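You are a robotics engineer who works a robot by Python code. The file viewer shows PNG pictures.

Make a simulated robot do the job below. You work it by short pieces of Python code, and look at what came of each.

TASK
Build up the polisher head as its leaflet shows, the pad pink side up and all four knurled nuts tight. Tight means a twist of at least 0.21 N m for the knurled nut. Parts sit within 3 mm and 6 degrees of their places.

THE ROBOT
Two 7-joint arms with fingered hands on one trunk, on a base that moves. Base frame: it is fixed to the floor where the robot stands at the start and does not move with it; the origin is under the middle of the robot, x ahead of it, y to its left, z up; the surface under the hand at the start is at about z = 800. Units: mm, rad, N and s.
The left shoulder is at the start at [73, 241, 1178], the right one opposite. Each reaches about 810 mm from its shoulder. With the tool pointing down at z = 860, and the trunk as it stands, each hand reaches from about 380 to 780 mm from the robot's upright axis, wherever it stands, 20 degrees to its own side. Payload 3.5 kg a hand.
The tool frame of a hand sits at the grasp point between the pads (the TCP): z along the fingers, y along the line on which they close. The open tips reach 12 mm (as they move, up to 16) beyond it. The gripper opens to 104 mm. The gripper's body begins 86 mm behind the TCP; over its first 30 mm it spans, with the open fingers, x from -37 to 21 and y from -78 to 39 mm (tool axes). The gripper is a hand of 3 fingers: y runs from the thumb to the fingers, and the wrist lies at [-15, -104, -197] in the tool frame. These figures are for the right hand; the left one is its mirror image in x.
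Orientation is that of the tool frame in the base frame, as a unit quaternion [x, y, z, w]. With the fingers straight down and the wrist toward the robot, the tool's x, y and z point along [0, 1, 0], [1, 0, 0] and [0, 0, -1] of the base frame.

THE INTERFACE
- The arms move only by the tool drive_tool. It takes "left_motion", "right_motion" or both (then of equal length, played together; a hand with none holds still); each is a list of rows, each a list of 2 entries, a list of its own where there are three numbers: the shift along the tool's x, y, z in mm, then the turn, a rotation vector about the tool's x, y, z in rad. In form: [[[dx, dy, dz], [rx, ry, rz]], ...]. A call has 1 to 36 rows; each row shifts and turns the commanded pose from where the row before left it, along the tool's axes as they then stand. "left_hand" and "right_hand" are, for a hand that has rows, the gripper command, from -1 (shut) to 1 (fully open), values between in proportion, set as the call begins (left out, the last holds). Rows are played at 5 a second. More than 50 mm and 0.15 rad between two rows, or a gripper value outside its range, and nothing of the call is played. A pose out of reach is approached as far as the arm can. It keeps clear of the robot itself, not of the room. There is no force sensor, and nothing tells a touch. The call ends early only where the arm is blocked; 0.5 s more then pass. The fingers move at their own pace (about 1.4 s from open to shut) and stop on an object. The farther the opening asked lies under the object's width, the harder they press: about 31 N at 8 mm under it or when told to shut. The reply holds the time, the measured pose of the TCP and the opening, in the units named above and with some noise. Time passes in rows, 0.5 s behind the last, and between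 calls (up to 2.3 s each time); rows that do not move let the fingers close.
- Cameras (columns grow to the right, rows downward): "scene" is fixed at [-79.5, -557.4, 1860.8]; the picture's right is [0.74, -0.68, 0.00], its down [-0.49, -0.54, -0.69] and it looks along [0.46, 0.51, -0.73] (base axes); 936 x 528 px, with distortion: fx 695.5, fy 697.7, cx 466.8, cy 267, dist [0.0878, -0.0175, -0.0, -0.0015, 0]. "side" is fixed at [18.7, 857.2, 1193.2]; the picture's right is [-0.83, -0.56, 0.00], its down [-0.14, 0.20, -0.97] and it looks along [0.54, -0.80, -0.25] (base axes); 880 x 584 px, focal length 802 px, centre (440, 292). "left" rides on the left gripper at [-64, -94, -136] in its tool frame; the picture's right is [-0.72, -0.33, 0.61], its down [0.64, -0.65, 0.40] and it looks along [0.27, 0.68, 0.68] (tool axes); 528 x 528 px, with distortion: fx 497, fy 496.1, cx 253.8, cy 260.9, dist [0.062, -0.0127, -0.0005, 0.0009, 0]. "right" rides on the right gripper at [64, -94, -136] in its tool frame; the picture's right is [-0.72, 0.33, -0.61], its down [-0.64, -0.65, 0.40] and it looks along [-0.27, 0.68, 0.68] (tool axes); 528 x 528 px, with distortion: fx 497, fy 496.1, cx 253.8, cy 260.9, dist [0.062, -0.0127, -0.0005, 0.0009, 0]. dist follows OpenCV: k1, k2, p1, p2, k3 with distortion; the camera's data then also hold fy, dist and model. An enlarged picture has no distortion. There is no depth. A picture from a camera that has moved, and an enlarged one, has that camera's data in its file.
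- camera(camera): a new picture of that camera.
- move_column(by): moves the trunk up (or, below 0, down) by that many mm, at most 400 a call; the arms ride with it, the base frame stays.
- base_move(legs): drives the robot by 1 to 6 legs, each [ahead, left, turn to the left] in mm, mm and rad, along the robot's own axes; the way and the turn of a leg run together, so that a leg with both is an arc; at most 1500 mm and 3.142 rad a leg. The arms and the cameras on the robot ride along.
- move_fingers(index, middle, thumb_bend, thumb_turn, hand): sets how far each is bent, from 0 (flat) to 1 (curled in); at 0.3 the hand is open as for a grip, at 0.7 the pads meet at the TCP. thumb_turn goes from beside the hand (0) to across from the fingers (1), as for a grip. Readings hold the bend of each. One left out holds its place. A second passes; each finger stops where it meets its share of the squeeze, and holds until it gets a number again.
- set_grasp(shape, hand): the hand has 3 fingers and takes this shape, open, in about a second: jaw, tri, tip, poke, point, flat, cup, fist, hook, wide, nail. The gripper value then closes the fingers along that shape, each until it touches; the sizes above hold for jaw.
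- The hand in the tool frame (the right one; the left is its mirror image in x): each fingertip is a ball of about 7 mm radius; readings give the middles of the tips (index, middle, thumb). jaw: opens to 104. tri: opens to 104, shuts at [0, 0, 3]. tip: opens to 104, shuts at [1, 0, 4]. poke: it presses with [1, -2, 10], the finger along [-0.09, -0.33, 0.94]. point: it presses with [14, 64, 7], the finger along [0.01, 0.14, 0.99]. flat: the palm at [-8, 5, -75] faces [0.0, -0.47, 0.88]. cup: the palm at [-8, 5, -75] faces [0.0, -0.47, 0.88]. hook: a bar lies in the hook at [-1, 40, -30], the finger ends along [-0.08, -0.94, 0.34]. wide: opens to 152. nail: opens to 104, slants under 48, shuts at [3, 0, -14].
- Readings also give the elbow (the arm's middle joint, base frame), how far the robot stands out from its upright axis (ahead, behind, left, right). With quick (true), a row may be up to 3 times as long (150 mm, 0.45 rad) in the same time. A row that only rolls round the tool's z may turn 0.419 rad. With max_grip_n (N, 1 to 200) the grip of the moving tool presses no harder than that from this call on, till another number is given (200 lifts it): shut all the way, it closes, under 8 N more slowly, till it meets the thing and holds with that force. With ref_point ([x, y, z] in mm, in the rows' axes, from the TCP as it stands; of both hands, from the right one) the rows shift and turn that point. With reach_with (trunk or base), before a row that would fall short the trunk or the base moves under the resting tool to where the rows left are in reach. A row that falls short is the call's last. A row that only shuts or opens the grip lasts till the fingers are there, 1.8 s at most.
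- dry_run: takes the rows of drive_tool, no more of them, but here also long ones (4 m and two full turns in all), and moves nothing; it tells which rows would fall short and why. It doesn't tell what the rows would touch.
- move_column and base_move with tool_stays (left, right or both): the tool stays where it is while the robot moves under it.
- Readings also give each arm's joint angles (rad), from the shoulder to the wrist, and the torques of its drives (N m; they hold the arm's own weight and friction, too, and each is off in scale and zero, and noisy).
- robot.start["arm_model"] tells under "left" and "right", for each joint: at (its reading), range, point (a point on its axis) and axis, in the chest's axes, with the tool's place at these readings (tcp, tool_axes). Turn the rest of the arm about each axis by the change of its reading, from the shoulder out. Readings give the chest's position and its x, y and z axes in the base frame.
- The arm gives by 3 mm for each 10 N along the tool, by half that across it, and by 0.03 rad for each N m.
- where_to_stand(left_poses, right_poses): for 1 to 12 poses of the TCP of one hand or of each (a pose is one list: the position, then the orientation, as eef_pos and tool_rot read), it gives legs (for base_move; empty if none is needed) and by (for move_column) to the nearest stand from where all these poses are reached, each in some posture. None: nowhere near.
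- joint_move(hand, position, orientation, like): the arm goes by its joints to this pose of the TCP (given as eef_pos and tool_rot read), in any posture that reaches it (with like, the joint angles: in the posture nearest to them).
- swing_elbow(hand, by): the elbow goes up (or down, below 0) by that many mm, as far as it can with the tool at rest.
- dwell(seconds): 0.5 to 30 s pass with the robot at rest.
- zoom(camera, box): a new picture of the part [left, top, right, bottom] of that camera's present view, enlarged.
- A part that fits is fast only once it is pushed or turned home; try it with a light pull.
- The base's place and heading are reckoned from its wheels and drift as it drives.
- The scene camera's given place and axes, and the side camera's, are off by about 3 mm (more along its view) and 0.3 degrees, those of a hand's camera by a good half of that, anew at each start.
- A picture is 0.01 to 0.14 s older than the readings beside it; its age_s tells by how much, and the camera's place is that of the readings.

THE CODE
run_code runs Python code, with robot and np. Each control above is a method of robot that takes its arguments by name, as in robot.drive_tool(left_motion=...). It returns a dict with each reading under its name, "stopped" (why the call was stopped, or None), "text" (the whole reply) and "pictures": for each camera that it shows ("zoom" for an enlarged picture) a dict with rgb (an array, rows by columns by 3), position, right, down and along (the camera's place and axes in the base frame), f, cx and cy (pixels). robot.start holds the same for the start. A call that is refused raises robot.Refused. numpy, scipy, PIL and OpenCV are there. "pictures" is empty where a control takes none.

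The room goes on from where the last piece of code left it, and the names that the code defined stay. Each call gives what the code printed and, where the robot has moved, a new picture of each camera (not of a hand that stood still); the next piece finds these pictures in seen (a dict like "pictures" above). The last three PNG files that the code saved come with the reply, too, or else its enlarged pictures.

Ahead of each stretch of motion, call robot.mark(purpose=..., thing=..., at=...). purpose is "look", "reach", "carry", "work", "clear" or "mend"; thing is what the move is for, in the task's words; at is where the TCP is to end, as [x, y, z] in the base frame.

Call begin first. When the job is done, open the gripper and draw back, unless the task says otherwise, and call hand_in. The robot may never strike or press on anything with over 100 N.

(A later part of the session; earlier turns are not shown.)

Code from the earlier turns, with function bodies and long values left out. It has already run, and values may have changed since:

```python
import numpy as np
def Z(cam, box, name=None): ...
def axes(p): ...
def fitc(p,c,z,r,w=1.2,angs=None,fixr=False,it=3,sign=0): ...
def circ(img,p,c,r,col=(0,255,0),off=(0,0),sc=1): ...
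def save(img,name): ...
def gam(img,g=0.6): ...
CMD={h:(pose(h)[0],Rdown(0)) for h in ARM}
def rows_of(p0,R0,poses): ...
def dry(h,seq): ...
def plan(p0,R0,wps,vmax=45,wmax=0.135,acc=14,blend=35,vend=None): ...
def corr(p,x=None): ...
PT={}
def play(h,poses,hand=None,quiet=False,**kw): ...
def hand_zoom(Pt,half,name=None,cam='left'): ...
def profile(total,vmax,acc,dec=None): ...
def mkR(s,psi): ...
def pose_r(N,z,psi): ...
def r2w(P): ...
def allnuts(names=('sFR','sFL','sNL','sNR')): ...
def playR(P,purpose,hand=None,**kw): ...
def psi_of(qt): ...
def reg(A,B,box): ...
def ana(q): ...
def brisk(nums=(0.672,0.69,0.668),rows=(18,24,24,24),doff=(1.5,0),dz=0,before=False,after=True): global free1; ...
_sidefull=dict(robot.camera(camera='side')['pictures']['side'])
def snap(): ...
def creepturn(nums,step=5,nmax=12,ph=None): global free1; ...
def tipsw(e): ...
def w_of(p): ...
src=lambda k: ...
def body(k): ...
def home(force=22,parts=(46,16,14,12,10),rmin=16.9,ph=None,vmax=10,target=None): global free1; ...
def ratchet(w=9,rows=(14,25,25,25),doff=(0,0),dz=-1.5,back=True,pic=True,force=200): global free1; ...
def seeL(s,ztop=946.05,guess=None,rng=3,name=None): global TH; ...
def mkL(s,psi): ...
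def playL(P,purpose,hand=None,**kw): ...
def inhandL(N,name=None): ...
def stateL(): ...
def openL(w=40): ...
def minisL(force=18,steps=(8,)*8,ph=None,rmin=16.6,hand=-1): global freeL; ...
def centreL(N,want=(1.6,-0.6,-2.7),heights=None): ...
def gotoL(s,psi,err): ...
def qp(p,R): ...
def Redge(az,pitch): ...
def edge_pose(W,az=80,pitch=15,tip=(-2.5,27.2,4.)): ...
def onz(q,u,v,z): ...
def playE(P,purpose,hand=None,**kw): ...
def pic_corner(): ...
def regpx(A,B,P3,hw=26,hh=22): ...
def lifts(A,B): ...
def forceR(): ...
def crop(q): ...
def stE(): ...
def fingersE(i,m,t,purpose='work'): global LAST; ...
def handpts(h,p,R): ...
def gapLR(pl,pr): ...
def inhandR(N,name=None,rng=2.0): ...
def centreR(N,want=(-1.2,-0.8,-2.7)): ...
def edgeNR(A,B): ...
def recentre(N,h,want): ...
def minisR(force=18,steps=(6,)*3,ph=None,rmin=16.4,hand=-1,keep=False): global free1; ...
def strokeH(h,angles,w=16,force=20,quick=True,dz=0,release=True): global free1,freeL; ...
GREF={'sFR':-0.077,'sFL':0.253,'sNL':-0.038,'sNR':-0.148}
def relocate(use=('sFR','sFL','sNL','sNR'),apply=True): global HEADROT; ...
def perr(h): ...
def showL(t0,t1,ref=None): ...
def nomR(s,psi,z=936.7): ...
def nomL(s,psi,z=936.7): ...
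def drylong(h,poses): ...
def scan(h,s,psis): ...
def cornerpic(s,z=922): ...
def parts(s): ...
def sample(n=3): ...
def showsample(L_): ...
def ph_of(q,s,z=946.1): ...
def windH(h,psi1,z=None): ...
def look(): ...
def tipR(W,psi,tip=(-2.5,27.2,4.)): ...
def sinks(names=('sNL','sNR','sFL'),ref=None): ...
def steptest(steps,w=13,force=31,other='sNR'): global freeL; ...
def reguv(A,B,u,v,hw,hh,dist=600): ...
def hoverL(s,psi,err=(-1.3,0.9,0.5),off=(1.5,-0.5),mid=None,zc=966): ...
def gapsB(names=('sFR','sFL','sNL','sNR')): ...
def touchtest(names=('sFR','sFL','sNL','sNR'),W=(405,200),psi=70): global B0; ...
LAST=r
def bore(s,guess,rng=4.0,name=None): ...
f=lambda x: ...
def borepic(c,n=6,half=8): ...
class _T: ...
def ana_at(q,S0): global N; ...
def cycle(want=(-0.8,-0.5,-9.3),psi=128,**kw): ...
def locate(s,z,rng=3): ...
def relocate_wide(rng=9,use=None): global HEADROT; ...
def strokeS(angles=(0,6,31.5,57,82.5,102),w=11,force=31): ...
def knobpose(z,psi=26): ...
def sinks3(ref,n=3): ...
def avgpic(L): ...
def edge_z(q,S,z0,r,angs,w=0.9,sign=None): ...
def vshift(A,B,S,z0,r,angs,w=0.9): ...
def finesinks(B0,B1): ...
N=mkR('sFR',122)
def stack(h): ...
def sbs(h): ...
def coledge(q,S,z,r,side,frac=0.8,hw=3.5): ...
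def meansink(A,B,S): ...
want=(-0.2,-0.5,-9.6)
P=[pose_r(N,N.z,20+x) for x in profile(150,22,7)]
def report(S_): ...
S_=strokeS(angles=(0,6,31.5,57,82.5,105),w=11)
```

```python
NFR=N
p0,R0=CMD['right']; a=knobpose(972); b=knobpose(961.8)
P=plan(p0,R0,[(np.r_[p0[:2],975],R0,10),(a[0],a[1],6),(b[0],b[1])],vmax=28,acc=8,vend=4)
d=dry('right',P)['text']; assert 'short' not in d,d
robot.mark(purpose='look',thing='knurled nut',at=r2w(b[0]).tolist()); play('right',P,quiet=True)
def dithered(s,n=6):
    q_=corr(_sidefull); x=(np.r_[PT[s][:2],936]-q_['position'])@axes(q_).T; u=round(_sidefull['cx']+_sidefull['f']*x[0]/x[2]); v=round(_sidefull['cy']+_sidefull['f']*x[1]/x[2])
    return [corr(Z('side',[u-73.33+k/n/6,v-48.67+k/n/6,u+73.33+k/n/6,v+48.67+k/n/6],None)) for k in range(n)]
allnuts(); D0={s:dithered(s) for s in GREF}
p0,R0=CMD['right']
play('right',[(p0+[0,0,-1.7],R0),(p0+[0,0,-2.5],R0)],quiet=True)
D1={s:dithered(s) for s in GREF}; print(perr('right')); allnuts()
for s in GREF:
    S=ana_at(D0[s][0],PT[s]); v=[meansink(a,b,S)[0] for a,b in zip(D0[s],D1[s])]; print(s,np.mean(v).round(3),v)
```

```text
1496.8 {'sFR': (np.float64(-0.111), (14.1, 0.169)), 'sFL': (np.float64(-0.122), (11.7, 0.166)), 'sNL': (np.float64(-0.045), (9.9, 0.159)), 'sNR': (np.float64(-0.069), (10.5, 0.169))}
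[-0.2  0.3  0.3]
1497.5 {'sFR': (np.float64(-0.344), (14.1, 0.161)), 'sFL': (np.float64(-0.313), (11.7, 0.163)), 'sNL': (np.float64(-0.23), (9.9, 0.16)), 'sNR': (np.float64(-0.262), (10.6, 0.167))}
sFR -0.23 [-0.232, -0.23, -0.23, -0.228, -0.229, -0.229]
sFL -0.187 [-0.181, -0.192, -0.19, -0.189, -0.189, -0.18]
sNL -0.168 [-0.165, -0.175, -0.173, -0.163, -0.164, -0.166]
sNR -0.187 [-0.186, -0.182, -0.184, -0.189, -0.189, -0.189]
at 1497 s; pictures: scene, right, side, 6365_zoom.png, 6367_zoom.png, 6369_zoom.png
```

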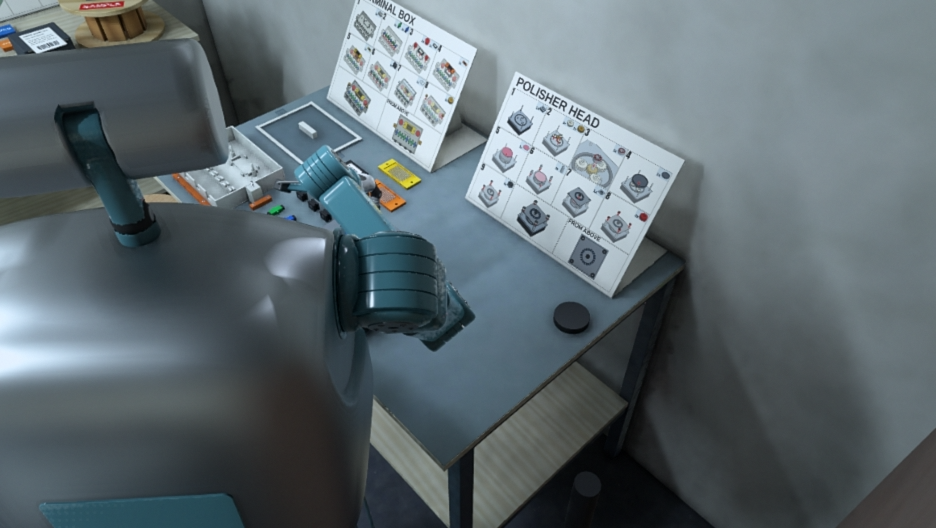

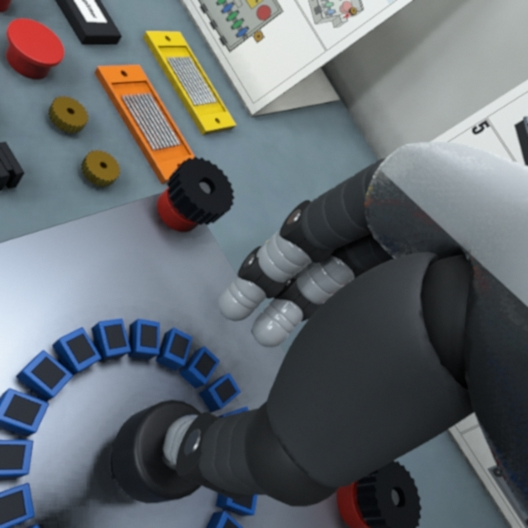

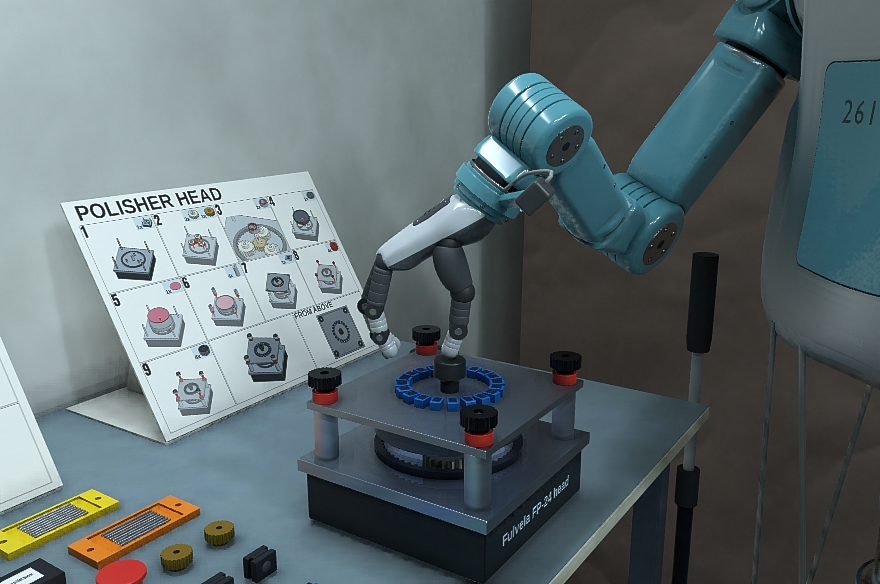

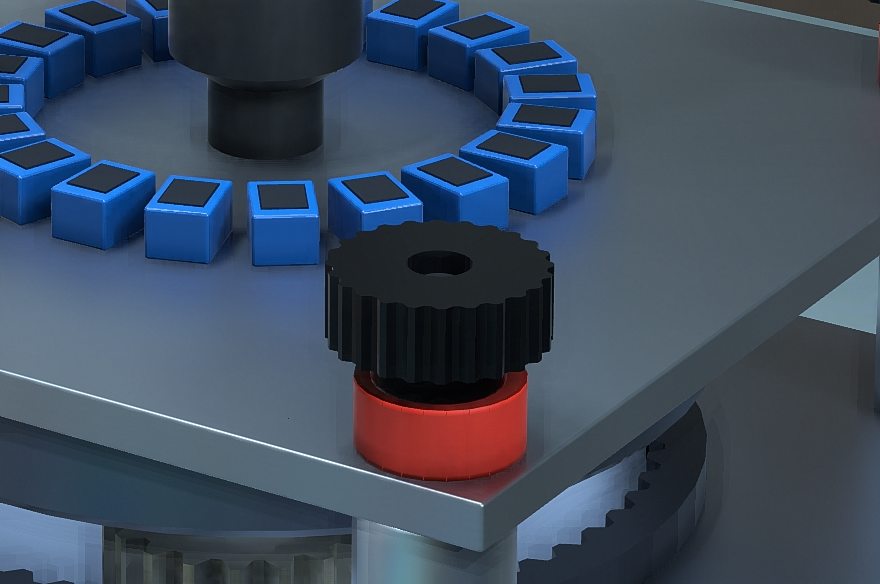

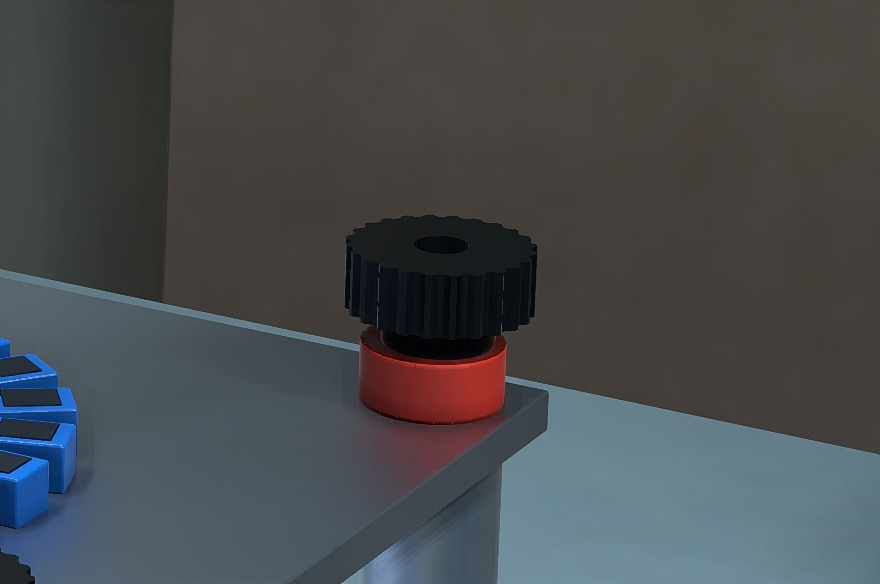

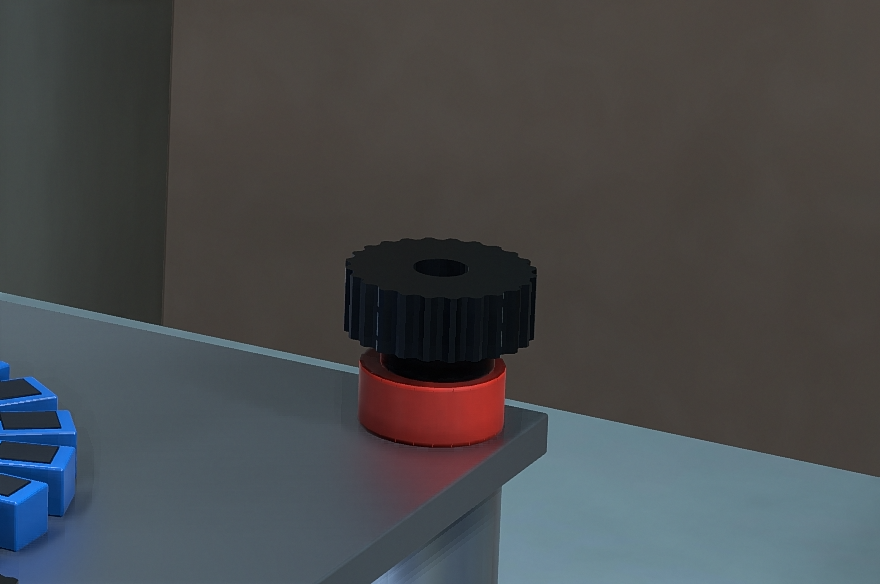

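```python
N=mkR('sNL',155); N.off=np.array([-.3,-.5]); N.err={155:np.array([-0.3,-0.6,-1.4])}; N.z=962
a=pose_r(N,962,155); p0,R0=CMD['right']
P=plan(p0,R0,[(p0+[0,0,16],R0,8),(a[0]+[0,0,14],a[1],8),(a[0],a[1])],vmax=32,acc=8,vend=5)
t=dry('right',P+[nomR('sNL',p) for p in (155,130,100,75,50)])['text']; print(len(P),t[:100]); assert 'short' not in t
r=playR(P,'reach',quiet=True)
want=(-0.3,-0.5,-9.6)
ih=centreR(N,want=want); print(ih,perr('right'))
recentre(N,'right',want); print(LAST['right_elbow'],LAST['right_joint angles'])
```

```text
22 every row is in reach
right fingertips at the last pose, as now bent (base frame): [[329.0, 381.0, 9
   seen off [ 0.28 -2.33] in hand [-0.29 -0.12 14.73] blended [-0.74  0.54 15.76]
   err [ 0.46 -1.44 -1.59]
   seen off [-0.31 -0.42] in hand [ 0.49 -0.51 -9.47] blended [ 0.45 -0.45 -9.38]
[ 0.45 -0.45 -9.38] [-0.7 -0.7  0.2]
   seen off [-0.31 -0.41] in hand [ 0.48 -0.5  -9.47] blended [ 0.44 -0.44 -9.38]
   err {155: [0.8, -0.8, -1.4]}
[390.9, 50.5, 1112.2] [0.948, 0.159, -0.84, 1.164, 1.297, -1.459, -1.154]
at 1504 s; pictures: scene, right, side, 6375_zoom.png, 6379_zoom.png, 6381_zoom.png
```

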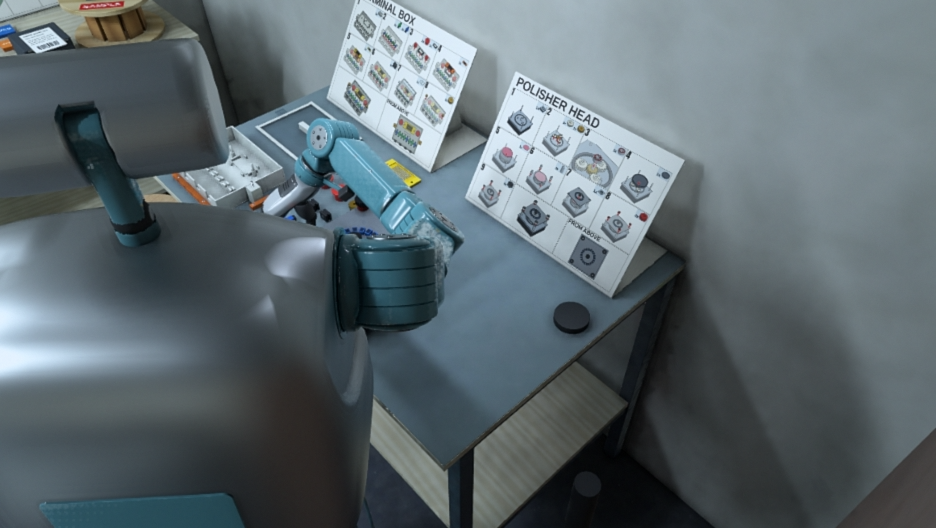

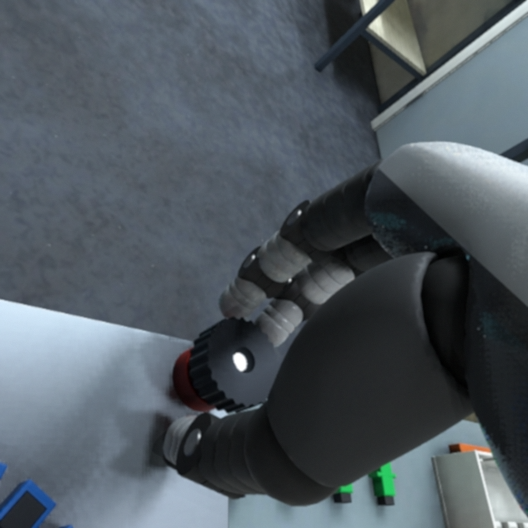

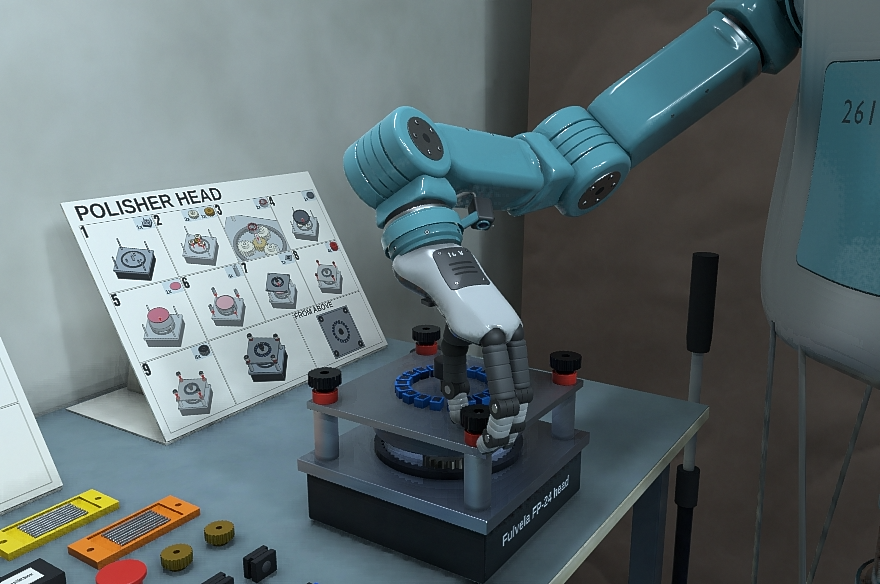

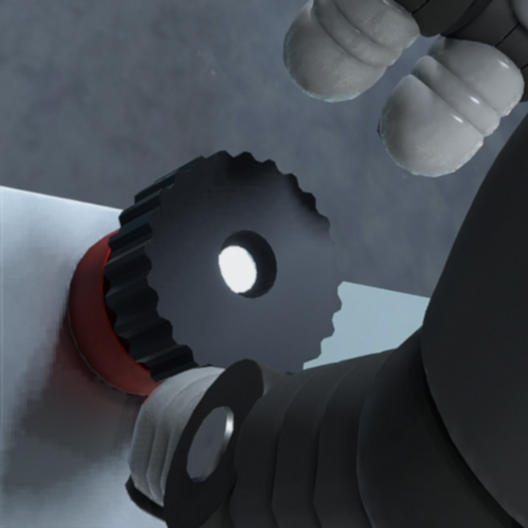

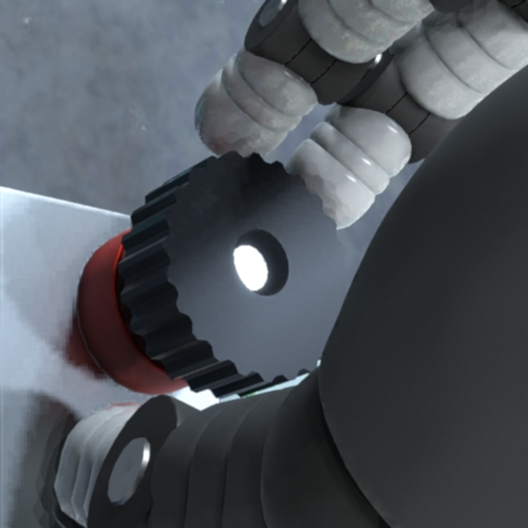

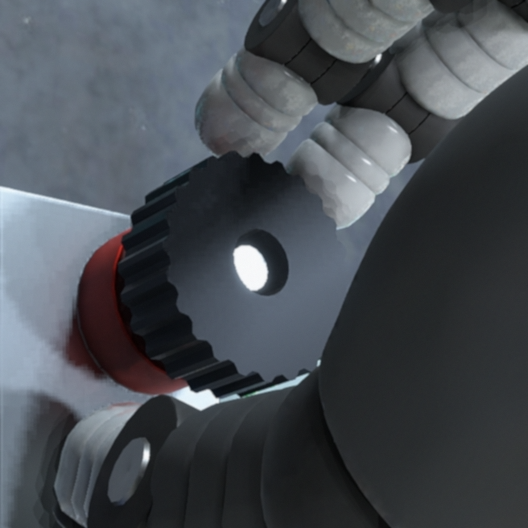

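```python
N.err[155]=np.array([0.6,-1.0,-1.4]); N.err[128]=np.array([0.1,-0.7,-1.1]); N.err[77]=np.array([0.1,-1.1,-0.6]); N.err[26]=np.array([0,-1.0,-0.8])
S_=strokeS(angles=(0,6,31.5,57,82.5,105),w=11); report(S_)
print(inhandR(N,rng=3.0),LAST['right_elbow']); allnuts(('sFL','sNL','sNR'))
```

```text
1505.9 psi 50 [0.64, 0.65, 0.66] [[6.8, 13.2, 4.9], [-10.7, 13.0, 3.5], [-3.2, -17.2, 2.9]] w 9.5 | F [ 1.7 -0.  -4.6] Mz 0.07 circle [-1.8 -0.8] 16.4
   pose error (tool xy, up) [-1.8  0.4] -0.9
    {'held': (-0.339, 1.1, 0.12), 'released': (-0.055, 1.1, 0.19)}
   head shift [0.02 0.04] turn 0.01 res 0.07
   held (-0.331, 1.1, 0.12) released (-0.045, 1.1, 0.19) SINK -0.286 HEADROT 1.12
   mean sink -0.283 [(-0.273, 52), (-0.31, 46), (-0.284, 115), (-0.271, 82)]
   seen off [1.11 0.98] in hand [ -0.57  -0.25 -10.03] blended [ -0.29  -0.67 -10.68]
[ -0.29  -0.67 -10.68] [318.9, 8.7, 1037.4]
1507.2 {'sFL': (np.float64(-0.104), (12.7, 0.157)), 'sNL': (np.float64(-0.046), (1.1, 0.188)), 'sNR': (np.float64(-0.073), (10.5, 0.176))}
at 1507 s; pictures: scene, right, side, held.png
```

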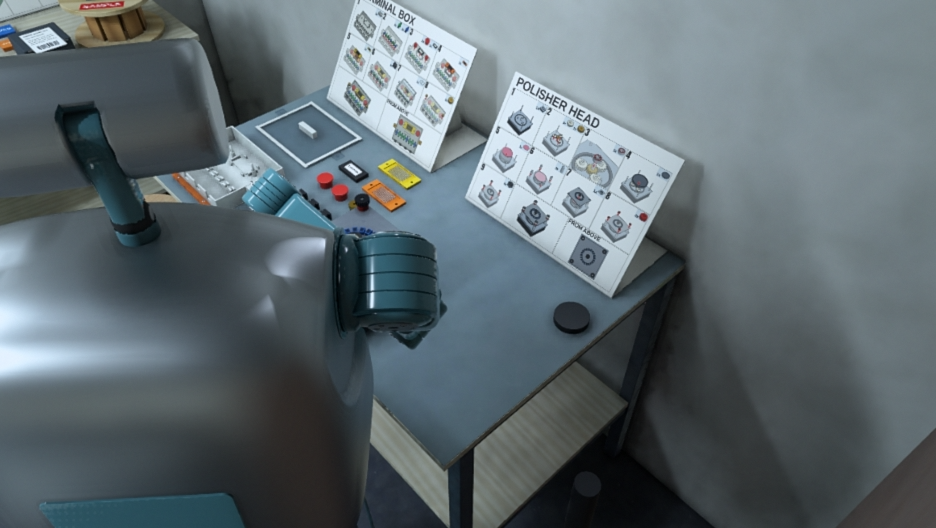

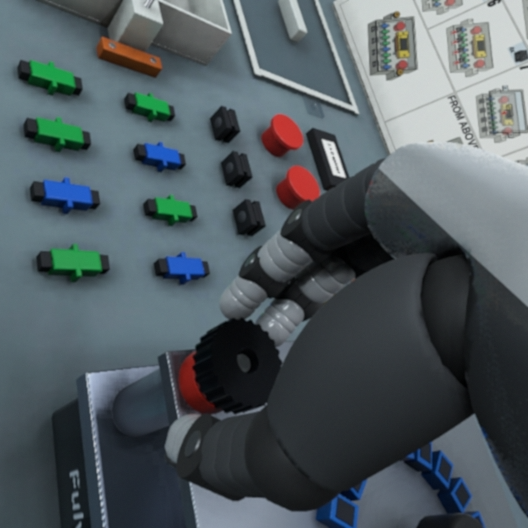

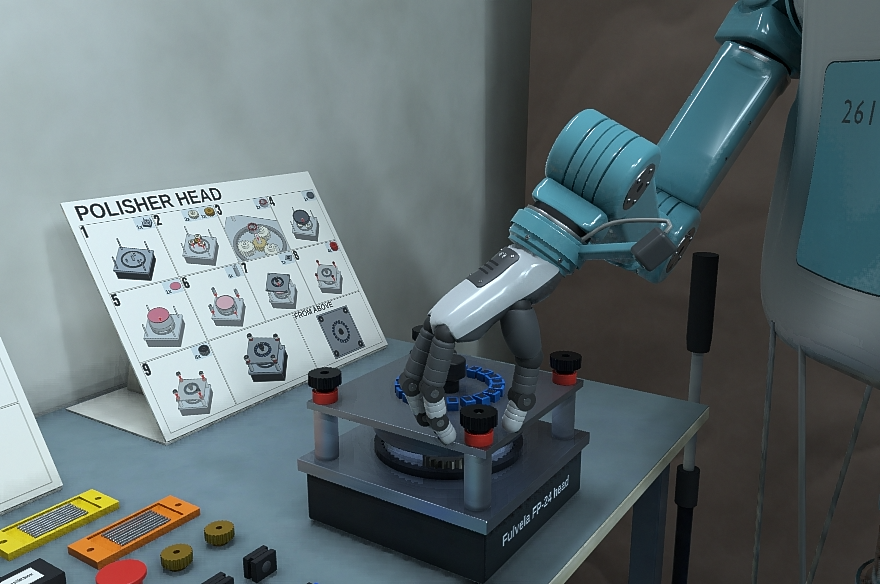

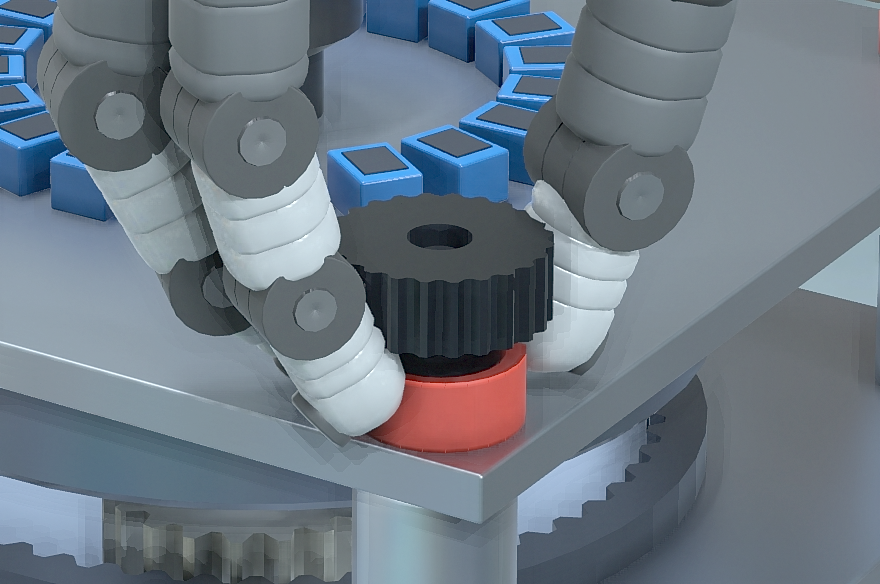

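```python
p0,R0=CMD['right']; end=np.array([288,318,1075.])
P=plan(p0,R0,[(p0+[0,0,60],R0,30),(end,R0)],vmax=30,acc=7,vend=6)
d=dry('right',P)['text']; print(len(P),d[:80]); assert 'short' not in d
rows=rows_of(p0,R0,P)
robot.mark(purpose='clear',thing='polisher head',at=r2w(end).tolist())
r=robot.drive_tool(right_motion=rows,left_motion=[[[0,0,0],[0,0,0]]]*len(rows),right_hand=1,left_hand=1)
CMD['right']=P[-1]; LAST=r
print(r['stopped'],r['right_eef_pos'],r['right_gripper_width'],r['left_gripper_width'],r['right_elbow'])
relocate_wide(3,use=list(GREF)); allnuts(); print({s:PT[s][:2].round(1) for s in GREF})
K=np.mean([PT[s][:2] for s in GREF],0)
save(gam(hand_zoom(np.r_[K,880],115,None,'side')['rgb'],.7),'fin1.png')
save(gam(hand_zoom(np.r_[K,895],45,None,'side')['rgb'],.55),'fin2.png')
save(Z('side',[55,165,400,450],None)['rgb'],'fin3.png')
```

```text
9 every row is in reach
right fingertips at the last pose, as now bent (base frame
None [288.6, 318.2, 1074.2] 97.0 97.5 [405.8, 53.3, 1139.1]
   head shift [-0.02 -0.03] turn -0.02 res 0.07
1509.4 {'sFR': (np.float64(-0.107), (0.1, 0.159)), 'sFL': (np.float64(-0.121), (12.7, 0.16)), 'sNL': (np.float64(-0.045), (1.1, 0.186)), 'sNR': (np.float64(-0.07), (10.5, 0.178))}
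{'sFR': array([484.5, 192.3]), 'sFL': array([482.9, 352.2]), 'sNL': array([322.9, 350.7]), 'sNR': array([324.6, 190.8])}
at 1520 s; pictures: scene, right, left, side, fin1.png, fin2.png, fin3.png
```

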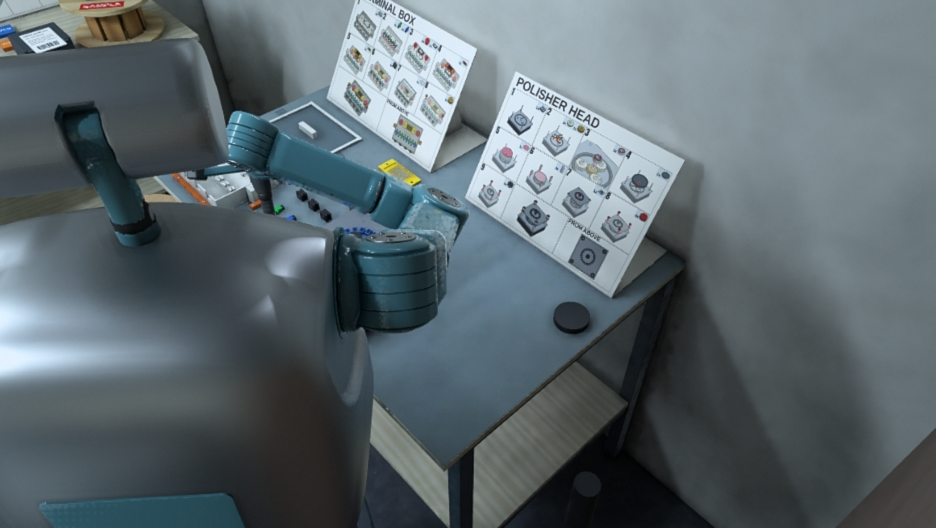

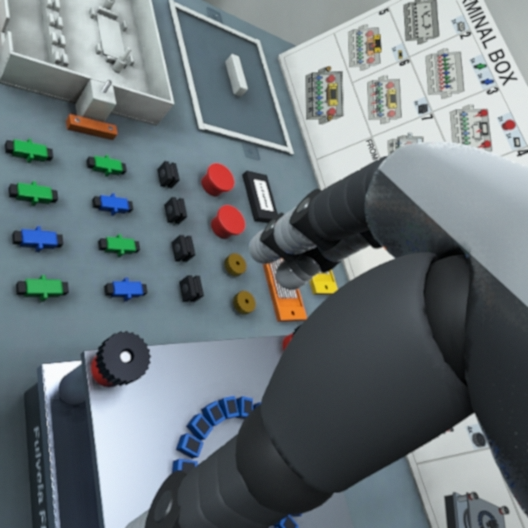

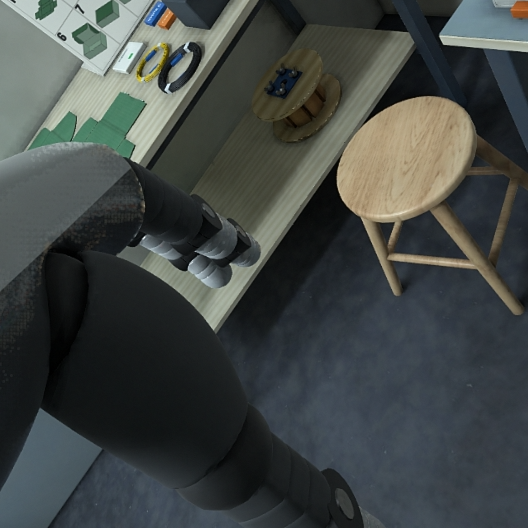

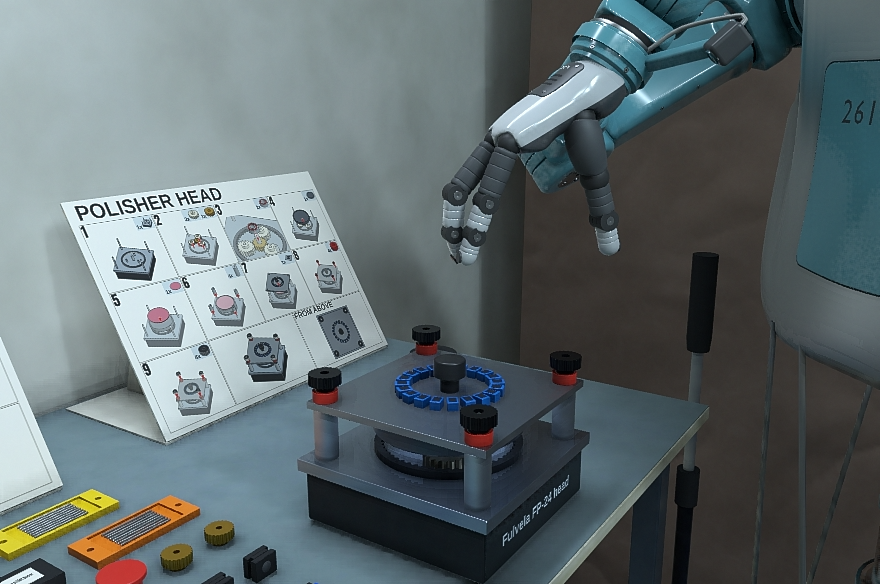

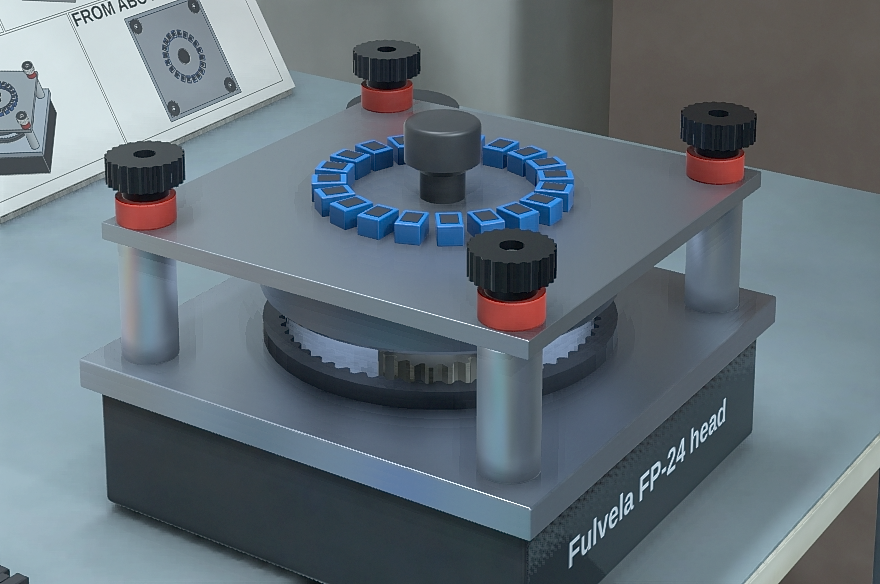

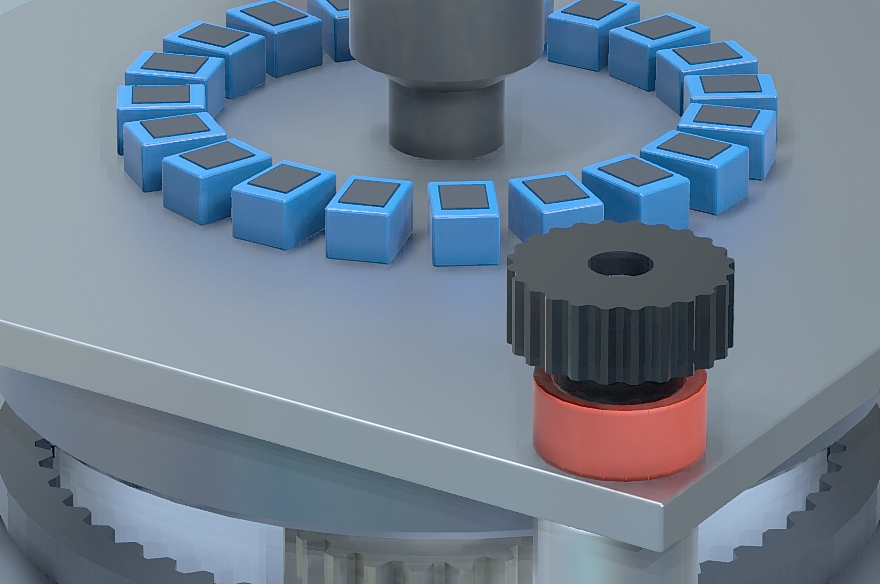

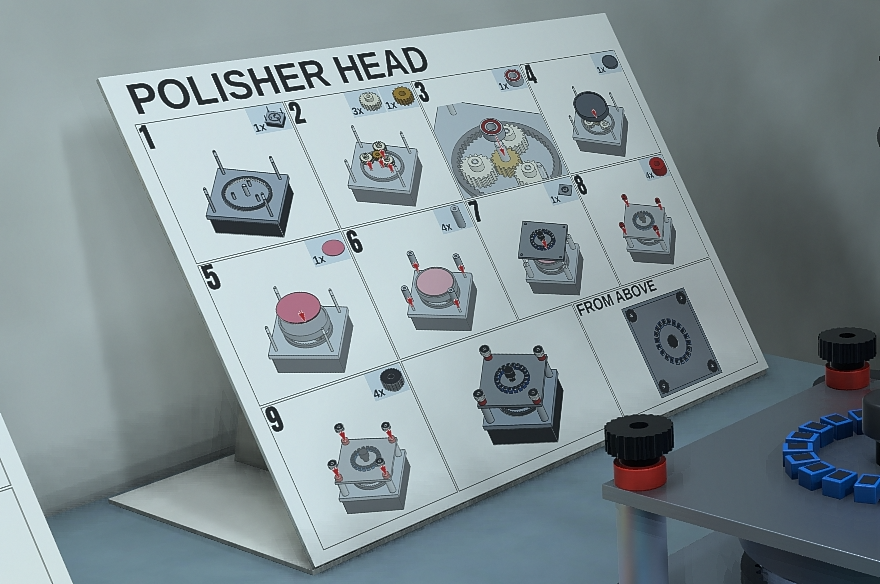

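```python
K=np.mean([PT[s][:2] for s in GREF],0)
for s in GREF:
    q=corr(hand_zoom(np.r_[PT[s][:2],930],22,None,'side')); v=q['position'][:2]-PT[s][:2]; a0=np.degrees(np.arctan2(v[1],v[0]))
    c,r_,res=fitc(q,np.r_[PT[s][:2],920.2],920.2,12,w=2.2,angs=a0+np.arange(-75,76,3),fixr=True); print(s,'collar off',(c[:2]-PT[s][:2]).round(1),round(res,2))
q=corr(hand_zoom(np.r_[K,930],25,None,'side')); v=q['position'][:2]-K; a0=np.degrees(np.arctan2(v[1],v[0]))
c,r_,res=fitc(q,np.r_[K,920.2],920.2,9,w=2.5,angs=a0+np.arange(-80,81,3)); print('knob foot off',(c[:2]-K).round(1),round(r_,1),round(res,2))
img=gam(q['rgb'],.7).copy(); circ(img,q,np.r_[K,920.2],r_); save(img,'k.png')
allnuts()
```

```text
sFR collar off [ 0.2 -0.8] 0.15
sFL collar off [0.4 0.1] 0.17
sNL collar off [ 1.8 -0.4] 0.28
sNR collar off [ 1.  -0.7] 0.16
knob foot off [-0.6 -1. ] 8.9 0.06
1509.4 {'sFR': (np.float64(-0.11), (0.1, 0.159)), 'sFL': (np.float64(-0.123), (12.6, 0.161)), 'sNL': (np.float64(-0.046), (1.0, 0.184)), 'sNR': (np.float64(-0.073), (10.5, 0.178))}
at 1527 s; pictures: k.png
```

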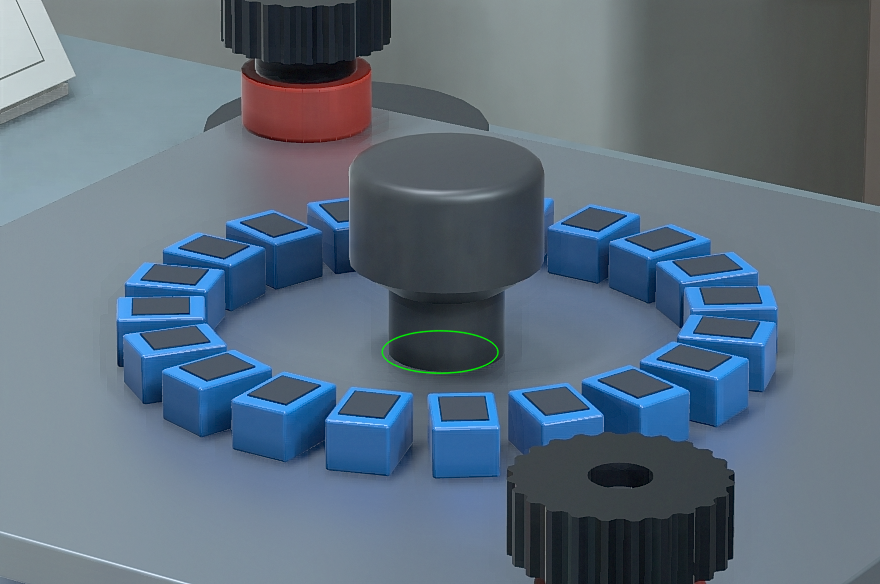

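Request:
hand_in()

```text
Handed in.
```

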